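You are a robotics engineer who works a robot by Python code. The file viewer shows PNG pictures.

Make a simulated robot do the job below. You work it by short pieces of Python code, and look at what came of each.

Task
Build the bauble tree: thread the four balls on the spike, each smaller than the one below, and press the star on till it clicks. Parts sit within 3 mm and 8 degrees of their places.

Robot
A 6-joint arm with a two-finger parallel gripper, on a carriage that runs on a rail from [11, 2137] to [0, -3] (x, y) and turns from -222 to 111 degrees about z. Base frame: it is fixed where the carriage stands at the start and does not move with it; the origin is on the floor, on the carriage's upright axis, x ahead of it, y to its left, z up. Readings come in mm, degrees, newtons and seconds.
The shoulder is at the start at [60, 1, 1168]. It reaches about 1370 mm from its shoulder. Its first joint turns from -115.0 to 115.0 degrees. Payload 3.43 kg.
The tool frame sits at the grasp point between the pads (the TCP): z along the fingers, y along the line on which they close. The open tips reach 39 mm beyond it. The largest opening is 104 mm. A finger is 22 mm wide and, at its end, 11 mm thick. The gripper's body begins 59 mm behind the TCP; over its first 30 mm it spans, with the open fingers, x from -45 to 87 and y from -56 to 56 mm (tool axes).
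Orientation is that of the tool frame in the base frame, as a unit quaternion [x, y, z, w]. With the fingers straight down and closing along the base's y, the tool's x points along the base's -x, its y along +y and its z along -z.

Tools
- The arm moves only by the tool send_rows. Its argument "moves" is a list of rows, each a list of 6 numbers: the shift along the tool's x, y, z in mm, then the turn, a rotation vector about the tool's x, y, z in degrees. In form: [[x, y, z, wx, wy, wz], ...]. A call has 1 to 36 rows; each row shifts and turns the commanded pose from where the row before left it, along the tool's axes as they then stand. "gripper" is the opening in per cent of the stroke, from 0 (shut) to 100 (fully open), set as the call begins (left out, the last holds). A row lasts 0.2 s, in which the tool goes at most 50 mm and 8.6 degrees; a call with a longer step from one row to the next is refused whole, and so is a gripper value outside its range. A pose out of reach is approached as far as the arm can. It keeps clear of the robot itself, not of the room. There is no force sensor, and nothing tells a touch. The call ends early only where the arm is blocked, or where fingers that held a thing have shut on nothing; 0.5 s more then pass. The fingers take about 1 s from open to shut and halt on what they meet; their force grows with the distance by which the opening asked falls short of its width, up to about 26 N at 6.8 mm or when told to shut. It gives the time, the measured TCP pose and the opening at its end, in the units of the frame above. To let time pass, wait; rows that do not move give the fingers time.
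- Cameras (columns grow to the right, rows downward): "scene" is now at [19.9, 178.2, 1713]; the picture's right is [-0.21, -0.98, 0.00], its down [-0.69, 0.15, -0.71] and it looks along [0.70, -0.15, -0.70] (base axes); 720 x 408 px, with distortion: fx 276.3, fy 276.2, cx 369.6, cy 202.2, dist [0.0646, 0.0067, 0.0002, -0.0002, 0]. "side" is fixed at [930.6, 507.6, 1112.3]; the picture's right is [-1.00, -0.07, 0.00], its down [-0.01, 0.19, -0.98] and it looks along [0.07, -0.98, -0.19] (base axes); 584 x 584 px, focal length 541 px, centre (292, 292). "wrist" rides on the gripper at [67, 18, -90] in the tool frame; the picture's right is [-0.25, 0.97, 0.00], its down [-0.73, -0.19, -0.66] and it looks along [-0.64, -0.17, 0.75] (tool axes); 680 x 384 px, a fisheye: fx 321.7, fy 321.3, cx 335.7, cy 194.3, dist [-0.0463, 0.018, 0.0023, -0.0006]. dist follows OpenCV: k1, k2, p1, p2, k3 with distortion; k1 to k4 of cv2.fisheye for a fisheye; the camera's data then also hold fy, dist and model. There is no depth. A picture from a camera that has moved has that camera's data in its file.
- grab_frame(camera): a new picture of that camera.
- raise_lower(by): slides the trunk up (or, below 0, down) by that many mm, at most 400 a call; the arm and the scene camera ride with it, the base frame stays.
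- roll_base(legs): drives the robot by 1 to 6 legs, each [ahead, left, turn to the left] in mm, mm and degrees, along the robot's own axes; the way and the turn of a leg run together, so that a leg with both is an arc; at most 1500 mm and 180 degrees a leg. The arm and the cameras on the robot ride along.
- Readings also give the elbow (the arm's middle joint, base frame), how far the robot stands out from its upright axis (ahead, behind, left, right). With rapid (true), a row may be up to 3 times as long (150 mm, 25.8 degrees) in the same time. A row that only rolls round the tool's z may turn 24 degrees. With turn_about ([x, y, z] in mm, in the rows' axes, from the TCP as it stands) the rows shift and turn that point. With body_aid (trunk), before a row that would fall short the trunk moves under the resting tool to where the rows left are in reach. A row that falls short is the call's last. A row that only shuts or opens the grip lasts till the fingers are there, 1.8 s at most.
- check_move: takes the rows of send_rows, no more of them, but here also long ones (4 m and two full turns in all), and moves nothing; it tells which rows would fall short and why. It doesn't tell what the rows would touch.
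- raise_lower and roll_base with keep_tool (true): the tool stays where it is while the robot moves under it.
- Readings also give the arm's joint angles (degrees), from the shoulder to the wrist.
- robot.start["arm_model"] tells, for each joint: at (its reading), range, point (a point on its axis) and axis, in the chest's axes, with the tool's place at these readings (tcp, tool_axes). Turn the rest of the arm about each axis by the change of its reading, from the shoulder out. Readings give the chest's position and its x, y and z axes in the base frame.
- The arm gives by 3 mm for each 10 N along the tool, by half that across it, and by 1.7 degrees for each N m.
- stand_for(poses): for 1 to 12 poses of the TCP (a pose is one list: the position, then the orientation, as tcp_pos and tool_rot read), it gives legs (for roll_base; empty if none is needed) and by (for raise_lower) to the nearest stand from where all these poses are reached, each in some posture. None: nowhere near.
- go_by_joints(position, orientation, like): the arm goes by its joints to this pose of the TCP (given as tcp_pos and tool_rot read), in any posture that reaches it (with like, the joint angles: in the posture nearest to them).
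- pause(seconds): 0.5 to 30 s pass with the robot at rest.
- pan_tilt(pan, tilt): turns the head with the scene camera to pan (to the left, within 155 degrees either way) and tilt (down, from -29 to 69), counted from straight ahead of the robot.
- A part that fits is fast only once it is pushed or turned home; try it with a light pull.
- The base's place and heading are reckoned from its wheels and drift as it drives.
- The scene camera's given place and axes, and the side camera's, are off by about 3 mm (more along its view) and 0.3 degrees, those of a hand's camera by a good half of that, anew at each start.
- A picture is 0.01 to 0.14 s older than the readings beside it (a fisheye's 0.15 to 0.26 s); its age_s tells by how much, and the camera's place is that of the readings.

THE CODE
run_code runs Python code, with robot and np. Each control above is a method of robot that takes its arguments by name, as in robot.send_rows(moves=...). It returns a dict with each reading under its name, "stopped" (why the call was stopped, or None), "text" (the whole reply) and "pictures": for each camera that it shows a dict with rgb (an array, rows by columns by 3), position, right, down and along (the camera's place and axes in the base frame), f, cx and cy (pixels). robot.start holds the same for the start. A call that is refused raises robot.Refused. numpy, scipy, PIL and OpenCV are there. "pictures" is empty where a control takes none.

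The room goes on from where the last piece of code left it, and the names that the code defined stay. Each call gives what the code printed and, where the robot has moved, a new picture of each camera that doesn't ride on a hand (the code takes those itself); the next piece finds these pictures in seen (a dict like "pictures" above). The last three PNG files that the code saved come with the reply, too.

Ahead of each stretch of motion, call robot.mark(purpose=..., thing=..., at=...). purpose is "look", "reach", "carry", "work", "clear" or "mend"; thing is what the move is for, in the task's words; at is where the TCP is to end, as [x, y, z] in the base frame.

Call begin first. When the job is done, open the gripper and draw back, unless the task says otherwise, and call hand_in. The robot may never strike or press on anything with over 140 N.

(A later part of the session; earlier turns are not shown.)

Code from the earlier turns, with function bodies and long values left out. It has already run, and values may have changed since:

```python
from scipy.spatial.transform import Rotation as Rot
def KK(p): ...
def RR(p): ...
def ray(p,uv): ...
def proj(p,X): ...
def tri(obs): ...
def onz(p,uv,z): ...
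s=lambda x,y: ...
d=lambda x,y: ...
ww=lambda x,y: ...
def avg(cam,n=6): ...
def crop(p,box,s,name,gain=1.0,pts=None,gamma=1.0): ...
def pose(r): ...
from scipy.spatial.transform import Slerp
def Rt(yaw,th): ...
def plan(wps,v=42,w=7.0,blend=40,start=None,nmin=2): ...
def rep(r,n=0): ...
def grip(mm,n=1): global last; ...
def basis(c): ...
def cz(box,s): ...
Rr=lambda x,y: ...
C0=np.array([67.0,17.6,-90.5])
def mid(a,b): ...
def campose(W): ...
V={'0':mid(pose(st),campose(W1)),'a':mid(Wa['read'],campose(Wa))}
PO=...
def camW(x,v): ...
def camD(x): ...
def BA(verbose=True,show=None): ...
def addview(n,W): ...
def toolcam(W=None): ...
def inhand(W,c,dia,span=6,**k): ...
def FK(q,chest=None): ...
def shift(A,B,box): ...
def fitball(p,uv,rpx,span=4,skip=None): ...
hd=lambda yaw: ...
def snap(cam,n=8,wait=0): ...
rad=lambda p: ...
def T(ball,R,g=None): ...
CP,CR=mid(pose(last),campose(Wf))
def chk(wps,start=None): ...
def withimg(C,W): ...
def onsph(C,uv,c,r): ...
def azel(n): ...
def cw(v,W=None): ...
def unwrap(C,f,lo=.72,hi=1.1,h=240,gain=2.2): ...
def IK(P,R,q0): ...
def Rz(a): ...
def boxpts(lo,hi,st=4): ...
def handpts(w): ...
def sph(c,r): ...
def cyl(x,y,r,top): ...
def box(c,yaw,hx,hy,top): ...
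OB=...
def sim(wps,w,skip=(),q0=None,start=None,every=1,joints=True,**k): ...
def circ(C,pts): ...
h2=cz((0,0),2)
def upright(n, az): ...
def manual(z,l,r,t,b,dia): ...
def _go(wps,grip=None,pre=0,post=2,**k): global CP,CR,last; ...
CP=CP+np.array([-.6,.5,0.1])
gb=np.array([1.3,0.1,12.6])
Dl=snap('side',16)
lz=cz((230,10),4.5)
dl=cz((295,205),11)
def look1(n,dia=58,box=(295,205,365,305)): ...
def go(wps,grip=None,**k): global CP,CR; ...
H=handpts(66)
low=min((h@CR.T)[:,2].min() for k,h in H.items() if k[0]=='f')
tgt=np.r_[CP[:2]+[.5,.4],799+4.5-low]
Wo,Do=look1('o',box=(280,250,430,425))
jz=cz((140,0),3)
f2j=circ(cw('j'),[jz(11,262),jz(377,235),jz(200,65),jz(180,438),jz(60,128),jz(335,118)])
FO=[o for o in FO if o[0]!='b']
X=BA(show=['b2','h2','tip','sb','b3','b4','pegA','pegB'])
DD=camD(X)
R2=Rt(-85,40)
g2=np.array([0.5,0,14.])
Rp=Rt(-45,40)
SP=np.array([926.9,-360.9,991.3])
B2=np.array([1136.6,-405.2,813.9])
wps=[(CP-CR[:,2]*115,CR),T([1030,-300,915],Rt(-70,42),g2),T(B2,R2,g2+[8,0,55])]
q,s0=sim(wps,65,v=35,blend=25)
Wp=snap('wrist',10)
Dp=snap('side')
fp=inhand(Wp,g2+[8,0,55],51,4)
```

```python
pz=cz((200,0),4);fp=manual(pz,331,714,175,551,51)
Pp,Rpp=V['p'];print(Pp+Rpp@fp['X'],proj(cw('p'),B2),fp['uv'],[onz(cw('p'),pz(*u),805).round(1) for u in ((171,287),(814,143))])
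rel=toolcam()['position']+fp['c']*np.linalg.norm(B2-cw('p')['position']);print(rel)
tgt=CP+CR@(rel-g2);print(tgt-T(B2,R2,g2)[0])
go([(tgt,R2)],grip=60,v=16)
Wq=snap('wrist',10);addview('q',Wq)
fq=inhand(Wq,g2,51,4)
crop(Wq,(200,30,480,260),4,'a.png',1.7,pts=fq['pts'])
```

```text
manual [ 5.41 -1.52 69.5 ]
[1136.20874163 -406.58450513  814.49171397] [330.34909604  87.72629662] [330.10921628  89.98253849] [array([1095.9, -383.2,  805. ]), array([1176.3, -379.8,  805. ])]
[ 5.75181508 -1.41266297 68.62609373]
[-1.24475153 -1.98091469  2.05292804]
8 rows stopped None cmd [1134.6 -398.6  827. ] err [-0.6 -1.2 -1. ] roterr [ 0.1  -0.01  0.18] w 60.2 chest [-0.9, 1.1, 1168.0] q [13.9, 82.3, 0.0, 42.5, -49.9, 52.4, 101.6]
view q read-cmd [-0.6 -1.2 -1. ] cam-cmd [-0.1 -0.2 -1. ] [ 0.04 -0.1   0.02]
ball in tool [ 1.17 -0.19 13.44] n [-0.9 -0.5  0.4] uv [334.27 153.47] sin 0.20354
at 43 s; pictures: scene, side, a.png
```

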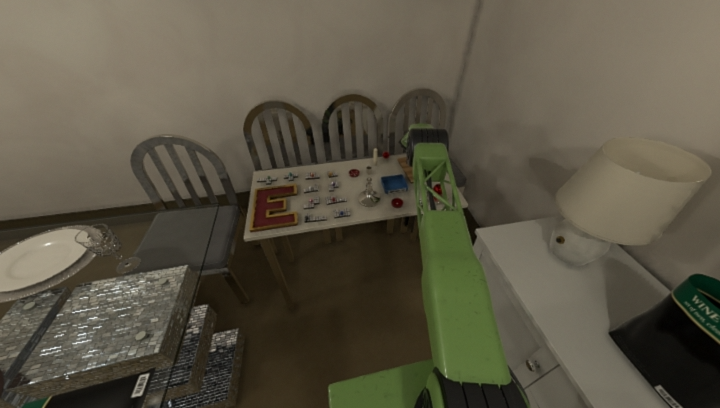

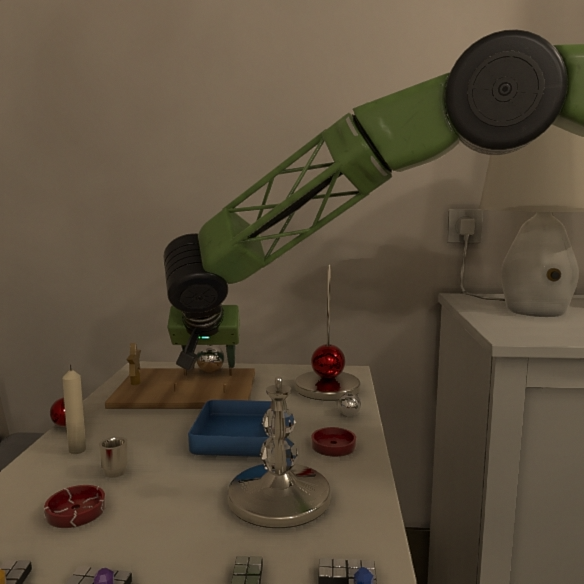

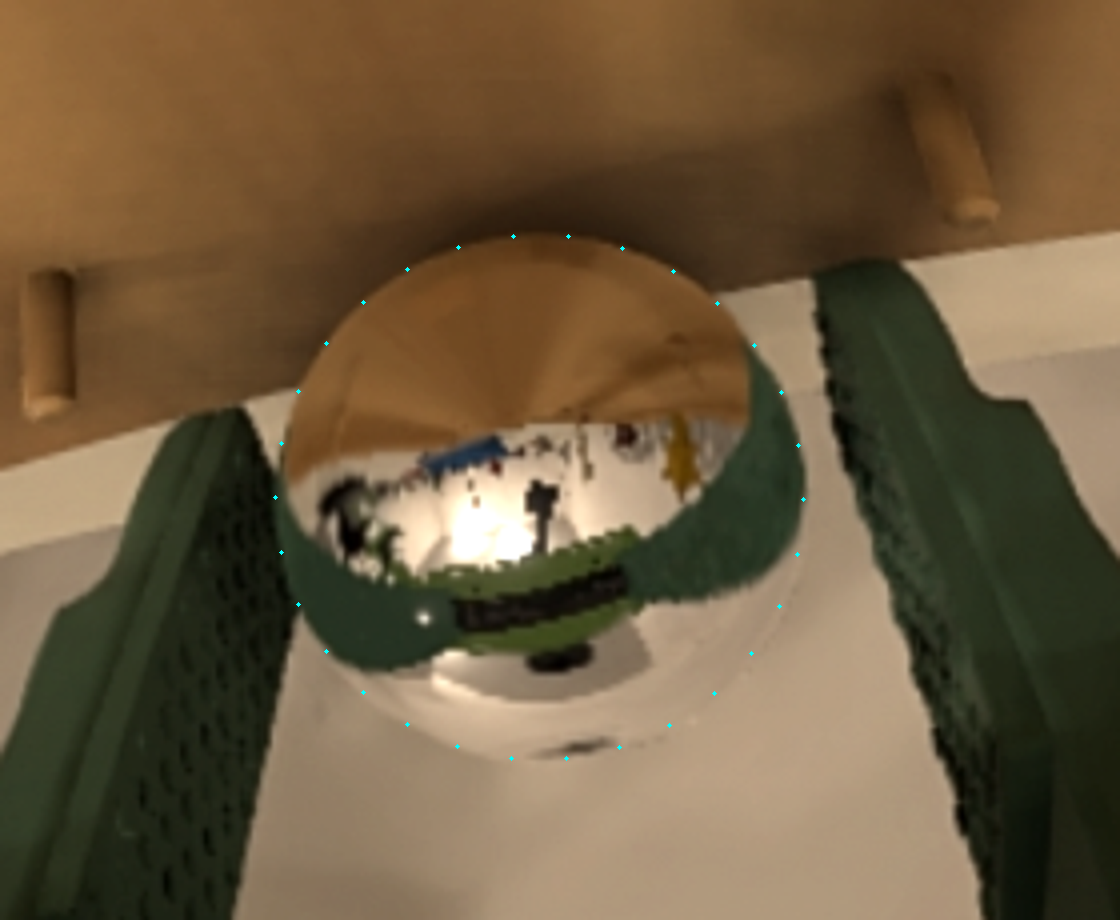

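```python
grip(43,2)
Wr=snap('wrist',6);fr=inhand(Wr,fq['X'],51,2.5)
assert 48<last['width']<52.5 and np.linalg.norm(fr['X']-fq['X'])<3
gb=np.array([1.0,0.0,13.4])
b0=CP+CR@gb;Rp=Rt(-47,40)
wps=[T(b0+[0,0,70],R2),T([1065,-385,1040],Rt(-67,40)),T([985,-370,1045],Rt(-53,40)),T(SP+[-.8,1.3,25+13],Rp)]
sim(wps,50,skip=['b2'],v=32,blend=30)
robot.mark(purpose='carry',thing='second ball',at=list(T([927,-361,880.5],Rp)[0]))
go(wps,v=32,blend=30)
def hover(n,dia,nax=None):
    W=snap('wrist',12);D=snap('side',12);addview(n,W);C=cw(n,W);P,R=V[n]
    f=inhand(W,gb,dia,2);b=P+R@gb;print('ball world (kin)',b.round(1),'off',(b-SP).round(1))
    crop(W,(220,0,450,250),4,'a.png',1.8,pts=np.r_[proj(C,[SP-[0,0,k] for k in range(0,40,10)]+[b,b+[0,0,dia/2-.7],b-[0,0,dia/2-.7]]),f['pts']])
    crop(D,(295,210,365,300),11,'b.png',1.8,pts=proj(DD,[SP,SP-[0,0,30],b]+[b+dia/2*np.array([np.cos(t),0,np.sin(t)]) for t in np.radians(np.arange(0,360,20))]))
    return W,D
Ws,Ds=hover('s',51)
```

```text
0 rows stopped None cmd [1134.6 -398.6  827. ] err [-0.7 -1.2 -0.7] roterr [ 0.1  -0.01  0.18] w 48.7 chest [-1.0, 1.1, 1168.0] q [13.9, 82.3, 0.0, 42.5, -49.9, 52.4, 101.6]
ball in tool [ 1.79 -0.4  12.33] n [-0.9  0.4  0.7] uv [333.33 153.89] sin 0.20555
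15 rows; near: [((16.5, 'f+', 0), 'board'), ((17.4, 'f+', 0), 'pB'), ((21.9, 'f-', 0), 'pA'), ((28.3, 'f+', 0), 'table'), ((28.7, 'f-', 13), 'spike')]
 qmin [  14.   49.   43. -113.   20.  100.    0.] qmax [ 18.  82. 103. -49.  53. 137.   0.] end [  18.   49.  103. -113.   20.  137.    0.] maxstep [ 1.  4.  7. 12.  5. 10.  0.]
17 rows stopped None cmd [ 920.7 -353.9 1040.2] err [-0.  -1.5 -2.1] roterr [-0.13  0.03  0.16] w 48.7 chest [-0.9, 1.0, 1168.0] q [18.4, 49.0, 0.0, 103.0, -114.5, 19.8, 138.4]
view s read-cmd [-0.  -1.5 -2.1] cam-cmd [ 0.9 -2.2 -3.1] [-0.2  -0.02  0.02]
ball in tool [ 1.61 -0.25 11.95] n [-1.   1.   0.8] uv [333.83 154.73] sin 0.20594
ball world (kin) [ 926.4 -360.9 1027.6] off [-0.5  0.  36.3]
at 47 s; pictures: scene, side, a.png, b.png
```

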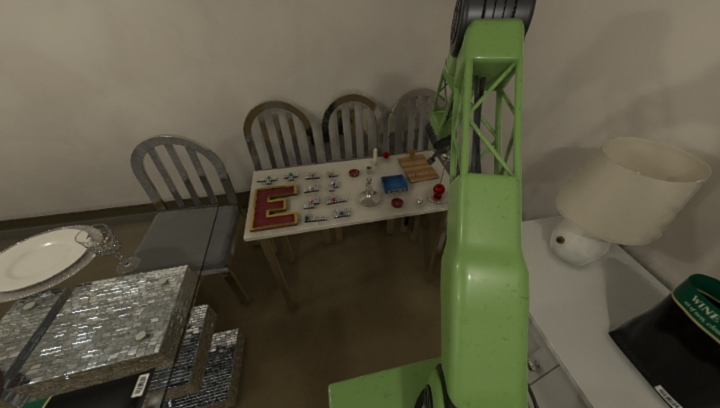

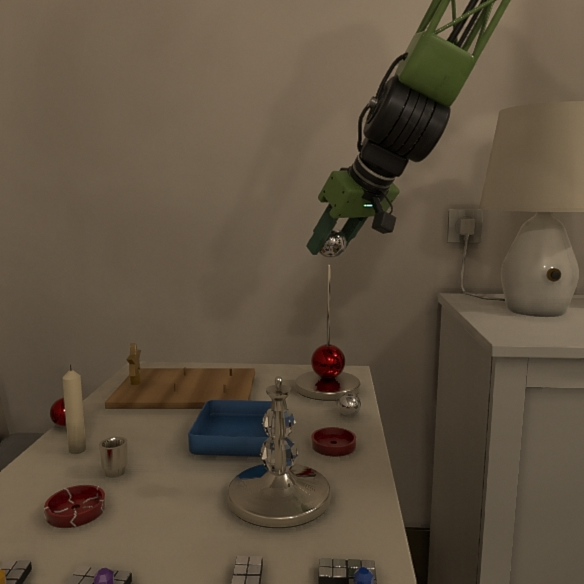

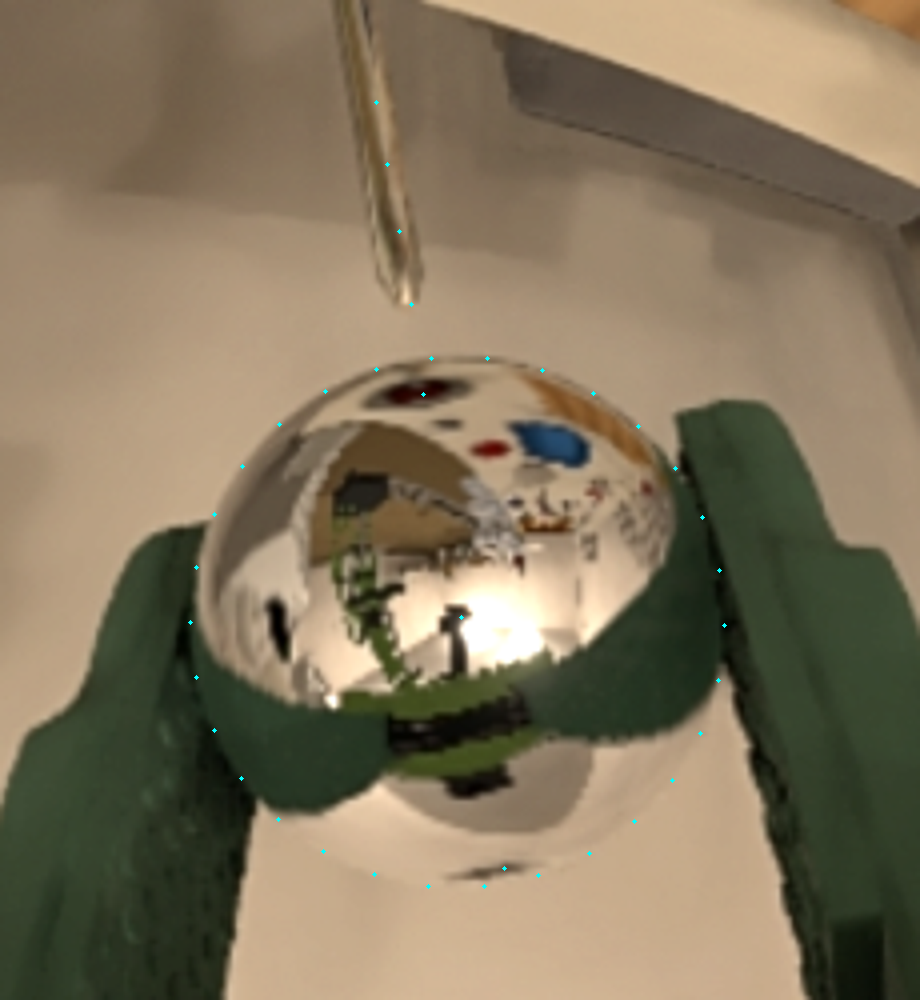

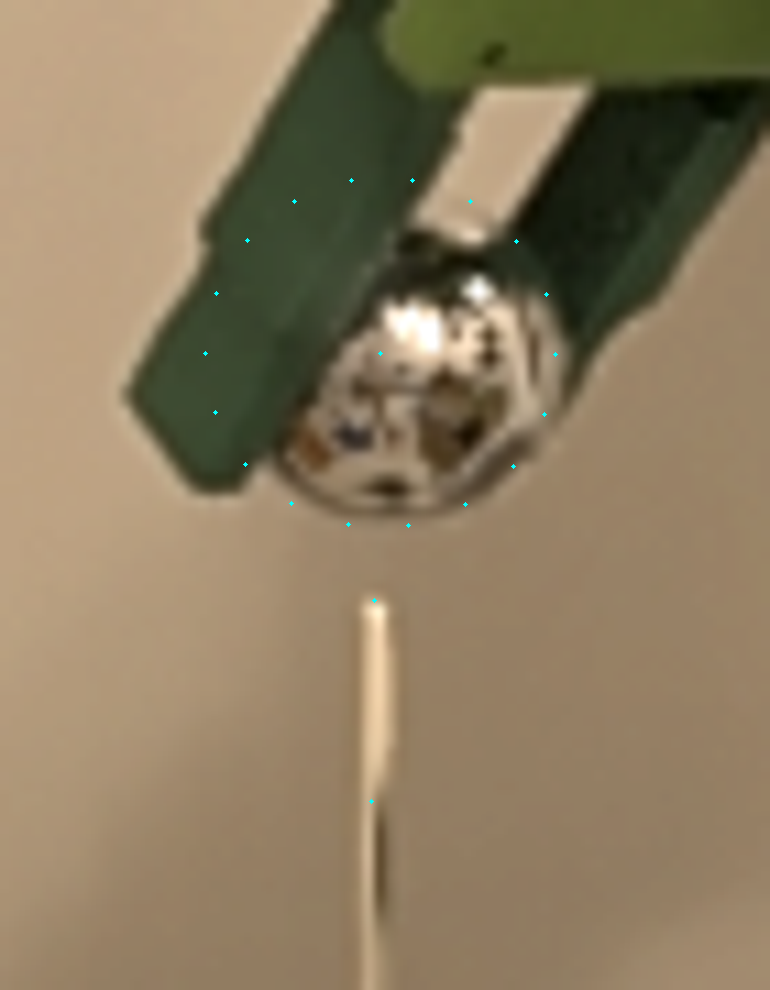

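```python
sz=cz((220,0),4);ds=cz((295,210),11);Cs=cw('s')
gs=circ(DD,[ds(274,462),ds(330,505),ds(395,520),ds(470,500),ds(535,447),ds(566,365)]);print(gs['uv'],np.sin(gs['al'])*2*870)
bw=tri([(Cs,np.array([333.9,154.5])),(DD,gs['uv'])]);tp=tri([(Cs,sz(405,305)),(DD,ds(375,600))]);print(bw,tp)
gb=np.array([2.7,0.05,10.4]);bk=V['s'][0]+V['s'][1]@gb;print(bk)
off=((tp[0]-bw[0])+(SP-bk))/2;print(off)
Rn=Rot.from_rotvec(np.radians(-1.3)*hd(-47)).as_matrix()@CR;print((Rn@CR.T@[0,0,1])@CR[:,1])
b=CP+CR@gb+[off[0],off[1],-12]
go([T(b,Rn)],v=8)
Wt,Dt=hover('t',50)
```

```text
[330.71459492 241.41945896] 48.484879209811936
(array([ 923.9, -358.1, 1028.5]), [array([-0.4, -0.9]), array([-0.1, -0.2])]) (array([ 926.6, -361.7,  991.1]), [array([0.1, 0.2]), array([0., 0.])])
[ 924.21662652 -358.46432426 1028.76625536]
[  2.69168674  -3.01783787 -37.43312768]
0.022687333572781347
6 rows stopped None cmd [ 923.6 -356.7 1028.2] err [ 1.1 -2.4 -0.9] roterr [ 0.16 -0.03 -0.06] w 48.7 chest [-1.0, 1.1, 1168.0] q [18.3, 49.9, 0.0, 102.2, -112.6, 20.4, 135.9]
view t read-cmd [ 1.1 -2.4 -0.9] cam-cmd [ 0.7 -1.5 -1. ] [ 0.03 -0.05  0.18]
ball in tool [2.97 0.14 9.87] n [0.  0.2 0.4] uv [333.88 154.69] sin 0.20611
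ball world (kin) [ 927.2 -361.5 1017.9] off [ 0.3 -0.6 26.6]
at 49 s; pictures: scene, side, a.png, b.png
```

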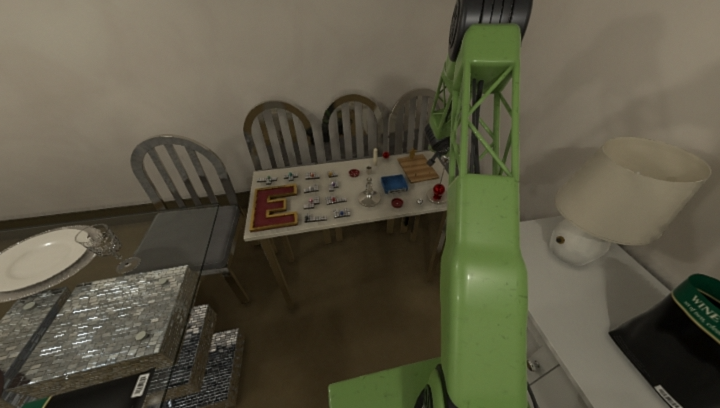

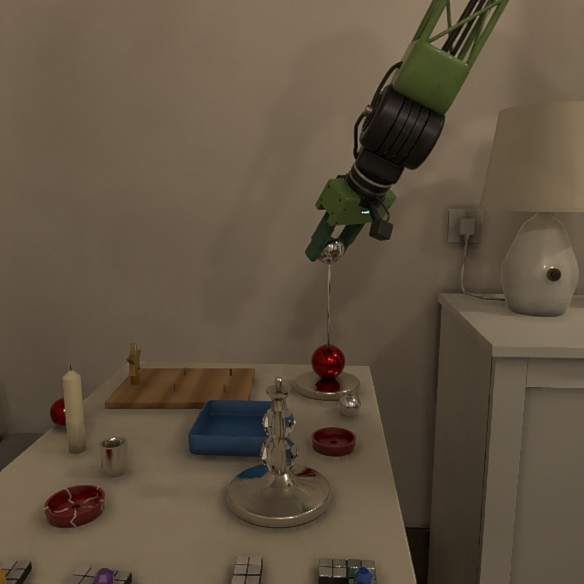

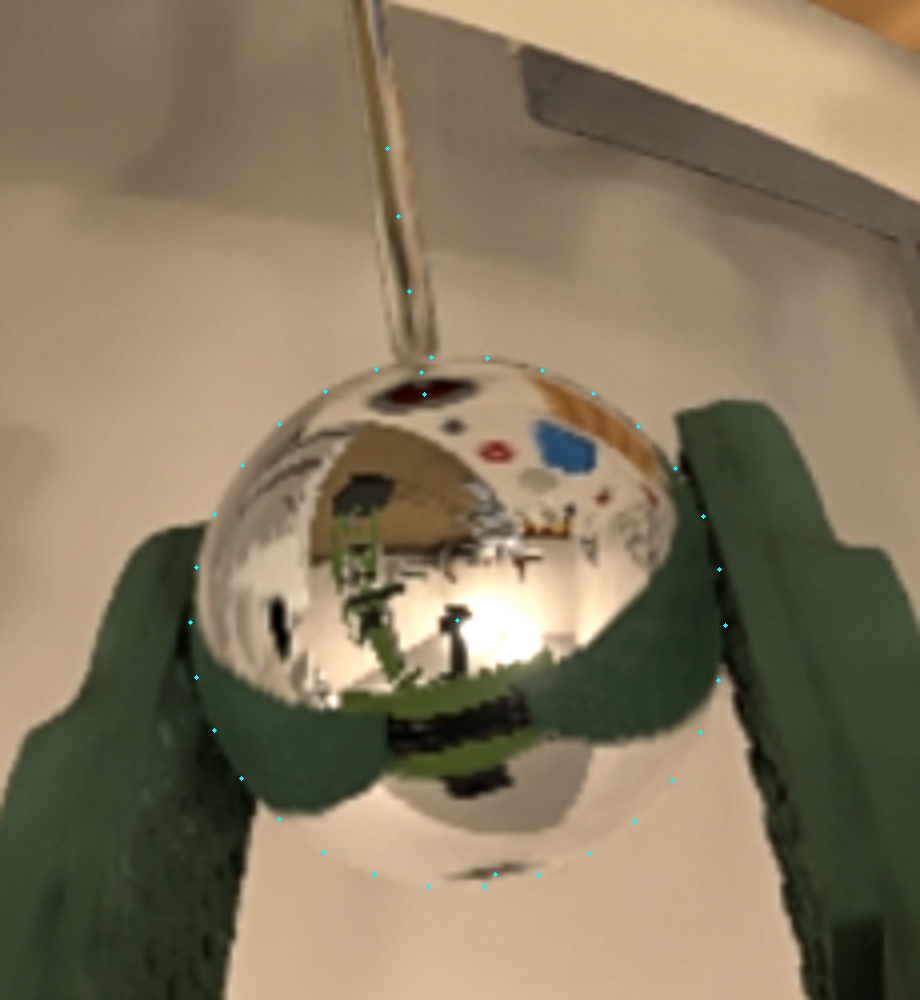

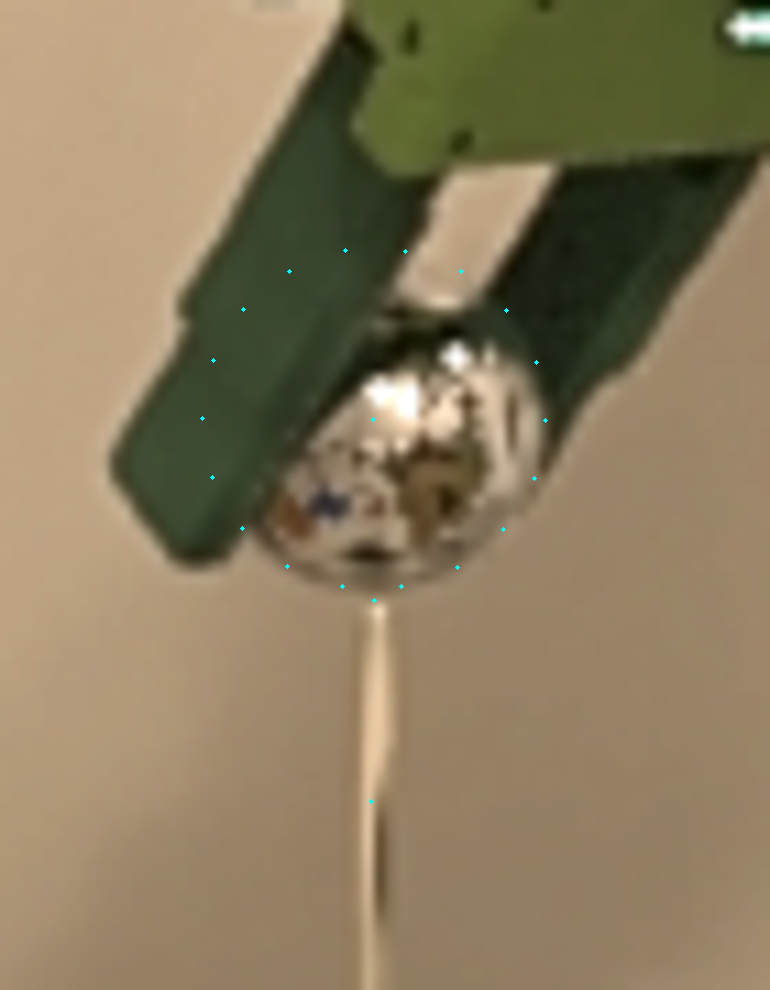

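```python
e0=pose(last)[0]-CP
go([(CP+[-.2,0,-11],CR)],v=10,post=0)
assert (pose(last)[0]-CP)[2]<0.9
go([(CP+[0,0,-124.5],CR)],v=22)
Wu,Du=look1('u',50,box=(280,250,430,425))
```

```text
3 rows stopped None cmd [ 923.4 -356.7 1017.2] err [-0.5 -1.3 -0. ] roterr [ 0.16 -0.03 -0.06] w 48.7 chest [-0.9, 1.0, 1168.0] q [18.3, 50.6, 0.0, 102.4, -114.8, 20.7, 138.3]
10 rows stopped None cmd [ 923.4 -356.7  892.7] err [ 0.9 -1.3 -1. ] roterr [ 0.24 -0.02  0.11] w 48.3 chest [-1.0, 1.1, 1168.0] q [18.2, 59.7, 0.0, 101.2, -130.6, 25.1, 155.5]
view u read-cmd [ 0.9 -1.3 -1. ] cam-cmd [ 0.8 -0.2 -1.2] [ 0.16 -0.1   0.06]
ball in tool [ 2.44 -0.14 10.37] n [-0.3  0.7 -0.1] uv [333.54 155.22] sin 0.20485
ball world (kin) [ 927.  -360.7  882.3]
at 52 s; pictures: scene, side, a.png, b.png
```

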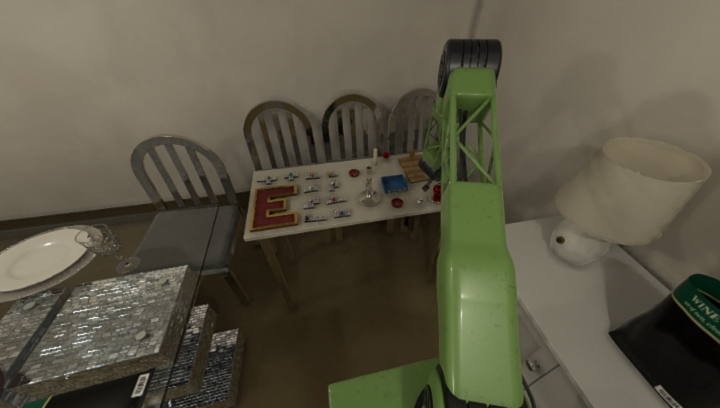

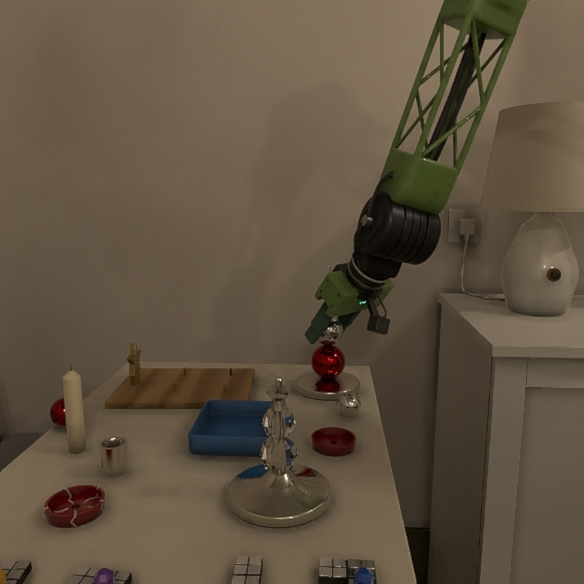

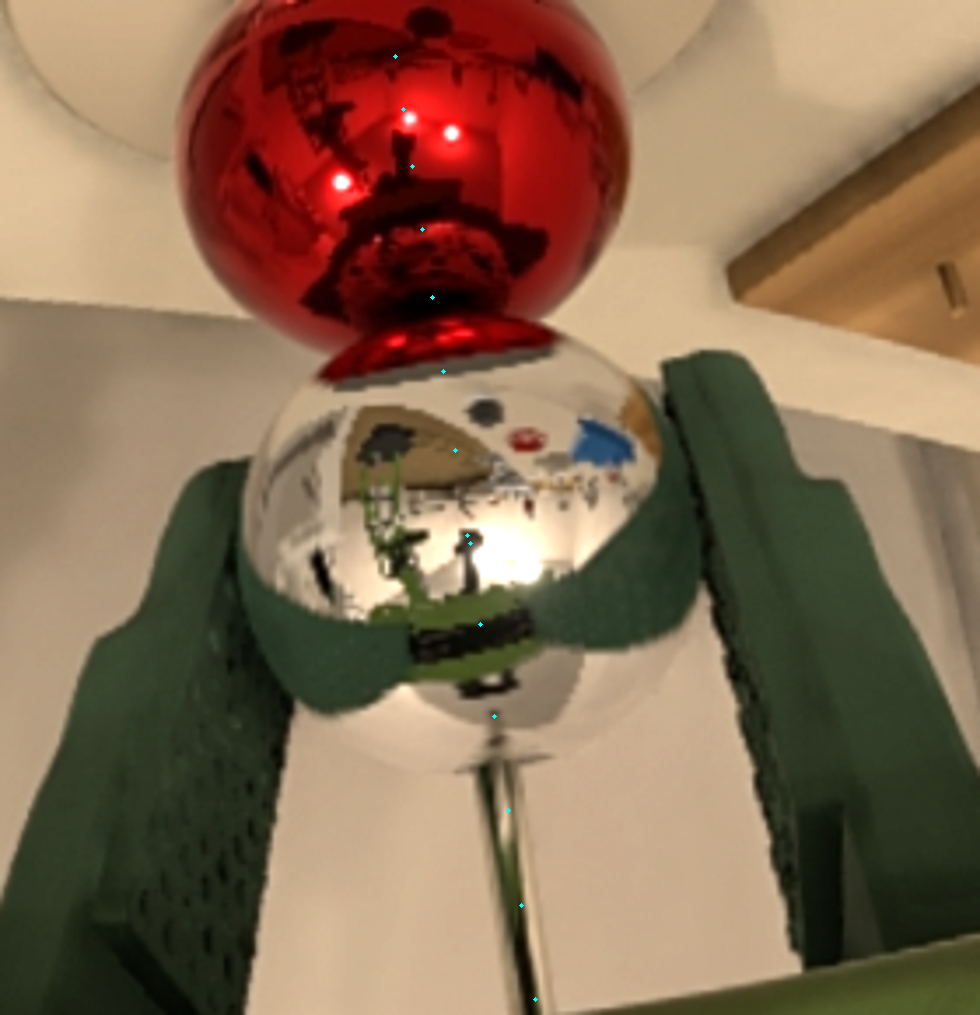

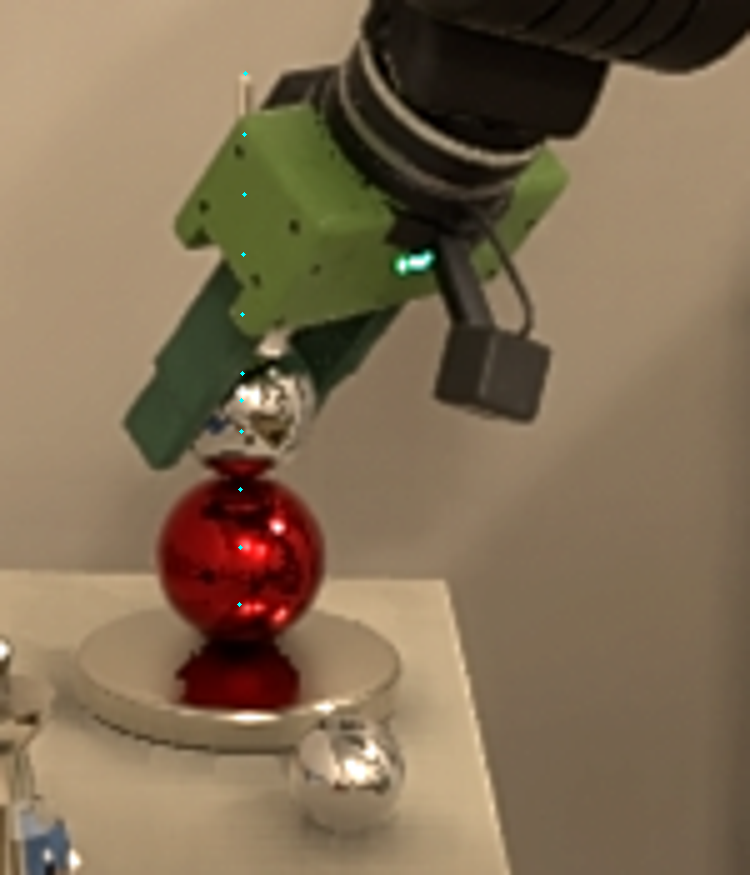

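```python
B3=X['p']['b3'].copy();z3=cz((450,100),12);Cc=cw('c')
f3=circ(Cc,[z3(440,130),z3(778,480),z3(480,832),z3(135,365),z3(690,240),z3(690,725)]);print(f3['uv'],2*np.sin(f3['al'])*np.linalg.norm(B3-Cc['position']))
n3=onsph(Cc,z3(578,402),Cc['position']+f3['c']*21/np.sin(f3['al']),20.2);print(n3,azel(n3))
print(X['p']['wick'],X['p']['startop'])
OB.update(b2=sph((927,-361,880.5),25),b3=sph(B3,21),candle=cyl(1247.8,-119,11.5,897),pF=cyl(1136.6,-405,2.5,805.5),star=box((1247.5,-334.5),9,7,31,864))
g3=np.array([0,0,13.5])
for yaw,th in ((0,40),(3,40),(6,40),(3,33),(3,47),(-80,60),(-60,50)):
    R3=Rt(yaw,th);print(yaw,th,(R3.T@n3).round(2))
    s0=T(B3,R3,g3+[20,0,55]);q=IK(*s0,[9,80,0,40,0,20,0])[0]
    sim([T(B3,R3,g3)],52,q0=q,start=s0,v=15)
```

```text
[487.14058682 139.35176599] 42.3539589304023
[-0.93483952  0.30813033  0.17643915] [161.8  10.2]
[1248.2309129  -118.99648044  896.98859072] [1248.17414972 -334.37831478  862.49300911]
0 40 [ 0.6   0.31 -0.74]
7 rows; near: [((1.2, 'f-', 6), 'table'), ((5.0, 'f+', 4), 'b3'), ((6.6, 'body', 3), 'candle'), ((20.5, 'f-', 6), 'board')]
 qmin [ 10.  80.  34.  18.  17. -30.   0.] qmax [ 10.  86.  45.  23.  21. -25.   0.] end [ 10.  86.  34.  18.  21. -25.   0.] maxstep [0. 1. 2. 1. 1. 1. 0.]
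3 40 [ 0.59  0.36 -0.72]
7 rows; near: [((1.2, 'f-', 6), 'table'), ((5.0, 'f+', 4), 'b3'), ((9.2, 'body', 4), 'candle'), ((21.7, 'f-', 6), 'board')]
 qmin [ 11.  80.  34.  23.  19. -37.   0.] qmax [ 11.  86.  44.  28.  22. -32.   0.] end [ 11.  86.  34.  23.  22. -32.   0.] maxstep [0. 1. 2. 1. 1. 1. 0.]
6 40 [ 0.57  0.4  -0.71]
7 rows; near: [((1.2, 'f-', 6), 'table'), ((5.0, 'f+', 4), 'b3'), ((11.6, 'body', 3), 'candle'), ((23.2, 'f-', 6), 'board')]
 qmin [ 11.  80.  33.  27.  21. -44.   0.] qmax [ 11.  87.  43.  32.  24. -38.   0.] end [ 11.  87.  33.  27.  24. -38.   0.] maxstep [0. 1. 2. 1. 1. 1. 0.]
3 33 [ 0.67  0.36 -0.65]
7 rows; near: [((1.1, 'f+', 6), 'table'), ((5.0, 'f+', 4), 'b3'), ((9.2, 'body', 2), 'candle'), ((23.5, 'f-', 6), 'board')]
 qmin [ 10.  83.  21.  12.  32. -23.   0.] qmax [ 10.  90.  34.  14.  37. -21.   0.] end [ 10.  90.  21.  12.  37. -21.   0.] maxstep [0. 2. 3. 0. 1. 0. 0.]
3 47 [ 0.5   0.36 -0.79]
7 rows; near: [((1.6, 'f-', 6), 'table'), ((5.0, 'f+', 4), 'b3'), ((9.2, 'body', 4), 'candle'), ((19.8, 'f-', 6), 'board')]
 qmin [ 11.  78.  41.  50.  11. -77.   0.] qmax [ 11.  85.  51.  68.  13. -59.   0.] end [ 11.  85.  41.  50.  13. -59.   0.] maxstep [0. 1. 2. 4. 0. 4. 0.]
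-80 60 [ 0.08 -0.87 -0.49]
7 rows; near: [((-11.3, 'f-', 3), 'candle'), ((-6.5, 'cam', 6), 'table'), ((5.0, 'f+', 4), 'b3'), ((7.3, 'fore', 6), 'crystal'), ((32.2, 'f-', 6), 'board')]
 qmin [ -1.  96.  10. -65.  61. 100.  46.] qmax [  1.  98.  10. -64.  65. 101.  56.] end [  1.  98.  10. -65.  61. 101.  56.] maxstep [0. 0. 0. 0. 1. 0. 2.]
-60 50 [ 0.34 -0.66 -0.68]
7 rows; near: [((-9.5, 'body', 6), 'candle'), ((1.8, 'f-', 6), 'table'), ((5.0, 'f+', 4), 'b3'), ((23.1, 'f-', 6), 'board'), ((26.1, 'fore', 6), 'crystal')]
 qmin [  1.  93.  10. -53.  52.  81.   0.] qmax [  2.  97.  14. -52.  56.  84.  16.] end [  2.  97.  10. -53.  52.  83.  16.] maxstep [0. 2. 5. 1. 1. 2. 4.]
at 52 s; pictures: none, as the robot has not moved
```

```python
g3=np.array([1,0,14.5]);R3=Rt(3,41)
wps3=[(CP-CR[:,2]*75,CR),T([1060,-265,930],Rt(-25,24),g3),T([1170,-215,900],Rt(-2,33),g3),T(B3,R3,g3+[12,0,60])]
q,s0=sim(wps3,58,v=40,blend=25)
q,s0=sim([T(B3,R3,g3)],52,q0=q,start=s0,v=15)
nt=R3.T@n3
for az in (-100,-120,-140):
    Rp=upright(nt,az);print(az,'turn',np.degrees(Rot.from_matrix(Rp@R3.T).magnitude()).round(),'cam',azel(Rp@(g3-C0)))
    Rm=Slerp([0,1],Rot.from_matrix([R3,Rp]))
    sim([T(B3+[-25,-3,70],R3,g3),T([1200,-240,950],Rm(.2).as_matrix(),g3),T([1000,-335,1045],Rm(.9).as_matrix(),g3),T(SP+[0,0,36],Rp,g3),T([927,-361,925],Rp,g3)],42,q0=q,start=s0,skip=['b3'],blend=5)
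```

```text
15 rows; near: [((3.9, 'f-', 3), 'spike'), ((4.0, 'f+', 0), 'b2'), ((17.2, 'f+', 14), 'candle'), ((24.0, 'f+', 0), 'b1'), ((31.7, 'f+', 14), 'b3')]
 qmin [  11.   54.   49. -130.   10.  -45.    0.] qmax [ 18.  78. 106.  35.  26. 156.   0.] end [ 11.  78.  49.  35.  16. -45.   0.] maxstep [ 1.  3.  7. 39.  6. 43.  0.]
7 rows; near: [((2.6, 'f+', 6), 'table'), ((5.0, 'f+', 4), 'b3'), ((9.2, 'body', 3), 'candle'), ((22.4, 'f-', 6), 'board')]
 qmin [ 11.  79.  35.  26.  16. -44.   0.] qmax [ 11.  86.  48.  35.  21. -35.   0.] end [ 11.  86.  35.  26.  21. -35.   0.] maxstep [0. 2. 3. 2. 1. 2. 0.]
-100 turn 134.0 cam [-140.5  -75.9]
26 rows; near: [((-0.6, 'f-', 25), 'b2'), ((9.5, 'body', 0), 'candle'), ((9.7, 'f+', 25), 'spike'), ((17.0, 'f-', 0), 'table'), ((32.4, 'f-', 0), 'board')]
 qmin [ 11.  56.  38. -61.  18. -86.   0.] qmax [ 14.  84.  86.  32.  58. -36.   0.] end [ 13.  62.  85. -61.  50. -76.   0.] maxstep [1. 4. 7. 8. 4. 3. 0.]
-120 turn 120.0 cam [-160.5  -75.9]
24 rows; near: [((-0.6, 'f-', 23), 'b2'), ((9.5, 'body', 0), 'candle'), ((9.7, 'f+', 22), 'spike'), ((17.1, 'f-', 0), 'table'), ((32.4, 'f-', 0), 'board')]
 qmin [ 11.  59.  38. -47.  18. -80.   0.] qmax [ 14.  84.  76.  31.  72. -36.   0.] end [ 13.  65.  76. -47.  64. -75.   0.] maxstep [1. 4. 7. 6. 5. 3. 0.]
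-140 turn 107.0 cam [179.5 -75.9]
23 rows; near: [((-0.6, 'f-', 22), 'b2'), ((9.5, 'body', 0), 'candle'), ((9.7, 'f+', 21), 'spike'), ((16.7, 'f-', 0), 'table'), ((32.1, 'f-', 0), 'board')]
 qmin [ 11.  63.  38. -35.  18. -72.   0.] qmax [ 15.  84.  66.  31.  86. -36.   0.] end [ 15.  68.  66. -35.  77. -69.   0.] maxstep [1. 4. 7. 6. 6. 3. 0.]
at 52 s; pictures: none, as the robot has not moved
```

```python
OB['b2']=sph((927,-361,880.5),25)
wps3=[(CP-CR[:,2]*100,CR),T([980,-262,955],Rt(-35,14),g3),T([1090,-232,925],Rt(-12,18),g3),T(B3,R3,g3+[12,0,60])]
q,s0=sim(wps3,58,v=38,blend=25)
robot.mark(purpose='clear',thing='second ball',at=list(wps3[0][0]))
grip(59,1)
robot.mark(purpose='reach',thing='third ball',at=list(T(B3,R3,g3)[0]))
go(wps3,v=38,blend=25)
Wv=snap('wrist',14);Dv=snap('side');addview('v',Wv)
fv=inhand(Wv,g3+[12,0,60],42,4)
crop(Wv,(0,0,680,384),2,'a.png',1.6,pts=fv['pts'])
u,v=fv['uv'].astype(int); print(u-50,v-50)
crop(Wv,(u-50,v-50,u+50,v+50),10,'b.png',2,gamma=.7)
crop(Dv,(20,230,400,460),3.5,'c.png',1.7,pts=proj(DD,[SP,(927,-361,827.8),(927,-361,880.5)]))
```

```text
18 rows; near: [((4.0, 'f+', 0), 'b2'), ((16.6, 'body', 0), 'spike'), ((17.2, 'f+', 17), 'candle'), ((23.4, 'f+', 0), 'b1'), ((31.7, 'f+', 17), 'b3')]
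 qmin [  11.   52.   49. -130.   13.  -45.    0.] qmax [ 18.  78. 108.  35.  26. 156.   0.] end [ 11.  78.  49.  35.  16. -45.   0.] maxstep [ 1.  3.  6. 39.  7. 41.  0.]
0 rows stopped None cmd [ 923.4 -356.7  892.7] err [ 1.  -1.3 -1. ] roterr [ 0.24 -0.02  0.11] w 58.6 chest [-1.0, 1.1, 1168.0] q [18.2, 59.7, 0.0, 101.2, -130.6, 25.0, 155.5]
20 rows stopped None cmd [1260.4 -196.2  864.7] err [-0.2  1.6  1.9] roterr [-0.04 -0.01  0.05] w 58.6 chest [-0.9, 1.1, 1168.0] q [10.8, 77.9, 0.0, 49.2, 35.9, 15.5, -45.4]
view v read-cmd [-0.2  1.6  1.9] cam-cmd [-0.2  2.4  0.4] [ 0.03 -0.03 -0.11]
ball in tool [14.06 -2.57 73.4 ] n [-5.   0.3 -0.2] uv [324.12  73.69] sin 0.12062
274 23
at 57 s; pictures: scene, side, a.png, b.png, c.png
```

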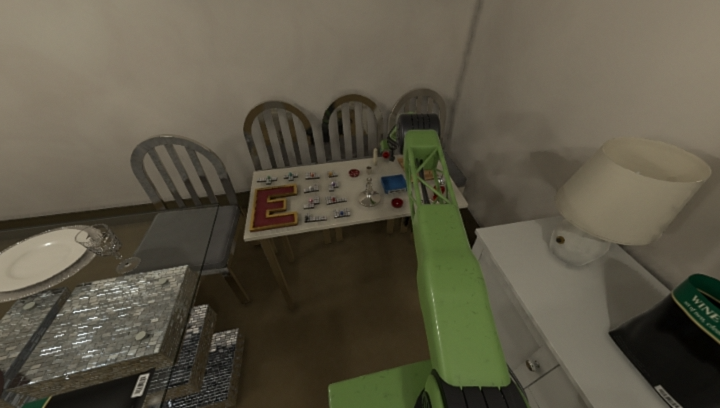

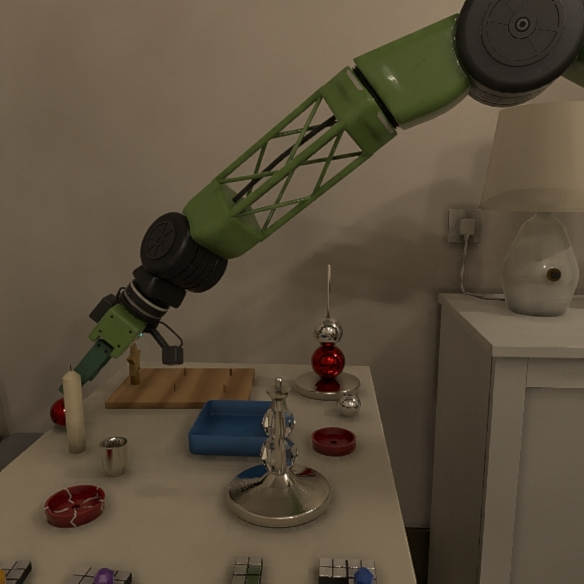

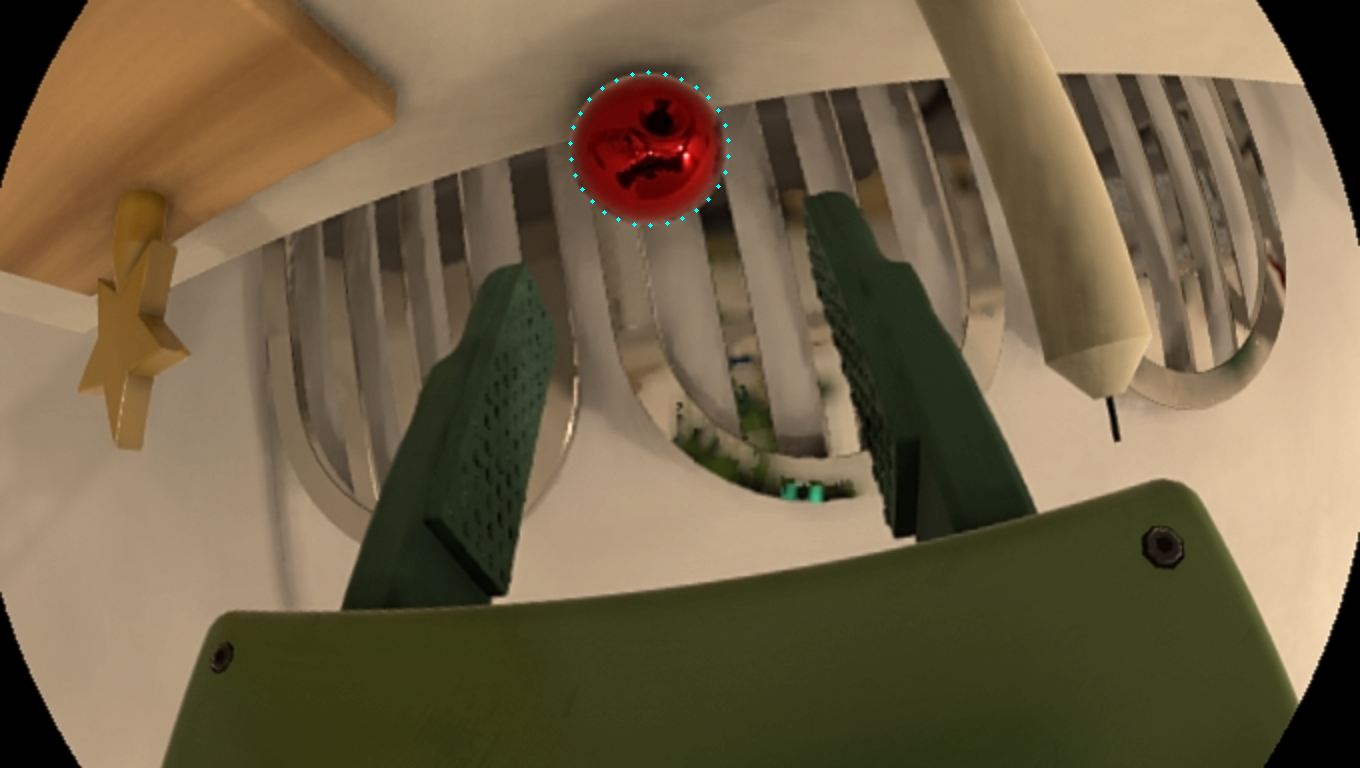

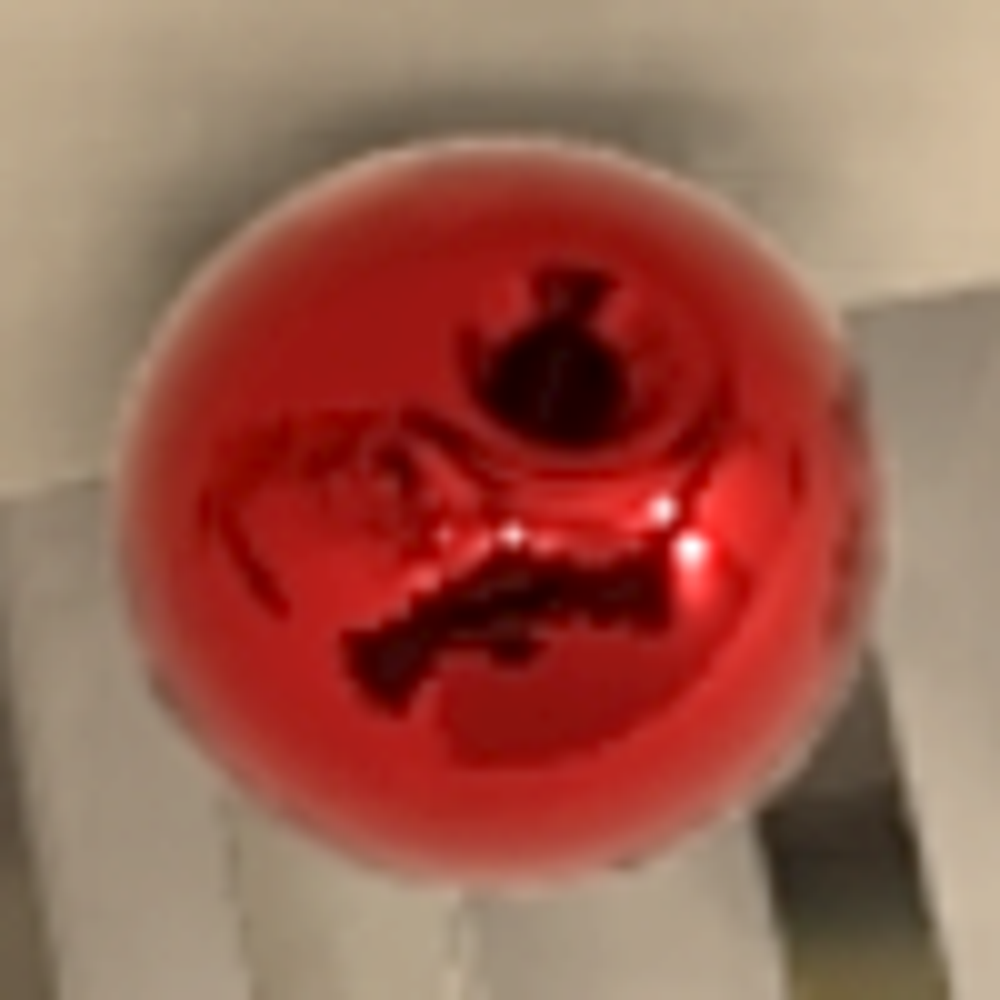

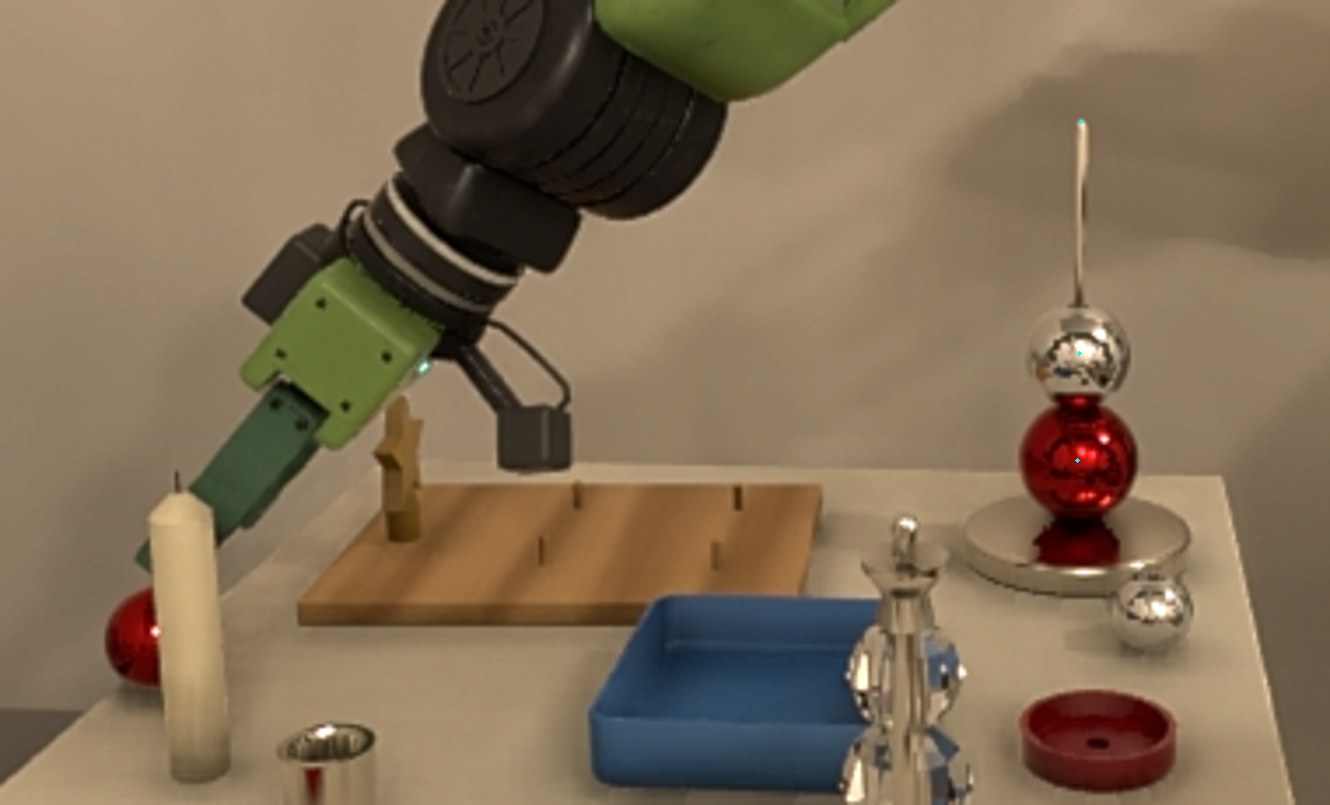

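```python
vz=cz((274,23),10);fv=manual(vz,108,895,128,896,42)
PO['b3'][0]=('c',f3['uv']);PO['b3']+=[('v',fv['uv'])];PO['wick']+=[('v',h2(1118,441)),('f',cz((0,0),2.2)(1250,88))];PO['bc_nl']+=[('v',h2(396,122))];PO['startop']+=[('v',h2(129,450))]
for k in ('k','p','q','s','t','u'):V.pop(k)
PO['pegD']=[o for o in PO['pegD'] if o[0]!='k']
X=BA(show=['b3','wick','bc_nl','startop','tip']);DD=camD(X)
B3=X['p']['b3'];_,Pv,Rv=camW(X,'v');rel=Rv.T@(B3-Pv);print(rel,2*np.sin(fv['al'])*np.linalg.norm(B3-cw('v')['position']),'wick in tool',Rv.T@(X['p']['wick']-Pv))
print('table z at board corner',[ (z,proj(cw('v'),np.r_[X['p']['bc_nl'][:2],z])*2+1) for z in (778,780,782)])
tgt=CP+CR@(rel-g3);print(tgt-T(B3,R3,g3)[0])
```

```text
manual [14.26 -2.78 73.32]
d [-1.67 -0.15 -0.97 -0.02 -0.09 -0.11]
w [ 1.26  0.02  0.14 -0.06  0.01 -0.07]
f [ 10.58  38.75 -30.85   1.05]
s [  14.95   54.99  -79.26 -103.79]
z [-4.78]
0 [ 0.11 -0.18  0.06 -0.04  0.02 -0.  ]
a [ 0.28  0.43 -0.27  0.06  0.04  0.03]
c [-0.03 -0.73 -0.25 -0.05  0.05 -0.07]
f [0.1  0.15 0.03 0.06 0.01 0.01]
g [ 0.17 -0.5   0.33 -0.03 -0.06  0.01]
h [-0.49 -0.5   0.7   0.02 -0.11 -0.27]
j [-0.1   0.74  0.16 -0.02  0.06  0.11]
l [-0.13  0.06 -0.32  0.01  0.01 -0.  ]
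o [-0.09 -0.02 -0.14  0.    0.01 -0.  ]
v [ 0.13  0.56 -0.08  0.06 -0.02  0.04]
fing 4.0 scr 1.1 []
b3 [1298.9 -195.   800.1] sd [1.  0.5 0.7] [-1.1 -0.3 -0.   0.6 -1.2  0.8 -0.5 -1.1  0.5 -0.1]
wick [1248.1 -119.7  896.4] sd [0.6 0.5 0.5] [-0.3 -0.6  0.2  0.1  0.1  0.   0.3  0.7]
bc_nl [1266.2 -252.9  791.4] sd [0.6 0.4 0.6] [-0.5 -1.9  0.5  0.3  0.6  0.3 -0.7 -0.  -0.1  0.3]
startop [1247.7 -334.5  862.7] sd [0.8 0.9 0.6] [ 0.  -0.2  0.2 -1.6  0.2 -0.4]
tip [ 926.9 -360.8  991.4] sd [0.6 0.8 0.6] [ 0.1 -0.4 -0.4 -1.1]
[13.84961696 -2.78291751 74.47651895] 42.191238511079746 wick in tool [-14.00525183  75.2178025  -28.87602189]
table z at board corner [(778, array([397.97237281,  82.13942738])), (780, array([397.62949802,  87.86991319])), (782, array([397.29823882,  93.68593729]))]
[-0.00777249 -1.95096214 -0.69437435]
at 57 s; pictures: none, as the robot has not moved
```

```python
go([(tgt+[0,0,.9],R3)],grip=52,v=16)
Ww=snap('wrist',12);addview('w',Ww)
fw=inhand(Ww,g3,42,4)
crop(Ww,(220,50,450,250),4.5,'a.png',1.9,pts=fw['pts'],gamma=.8)
```

```text
9 rows stopped None cmd [1290.2 -197.4  811.9] err [ 1.   0.5 -0.7] roterr [ 0.   -0.   -0.06] w 51.8 chest [-1.0, 1.1, 1168.0] q [10.6, 85.8, 0.0, 35.3, 26.1, 20.6, -35.0]
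view w read-cmd [ 1.   0.5 -0.7] cam-cmd [ 1.1  0.7 -0.2] [ 0.05 -0.1  -0.12]
ball in tool [ 0.31  0.76 16.69] n [ 2.3 -2.  -0.9] uv [337.12 150.41] sin 0.16418
at 59 s; pictures: scene, side, a.png
```

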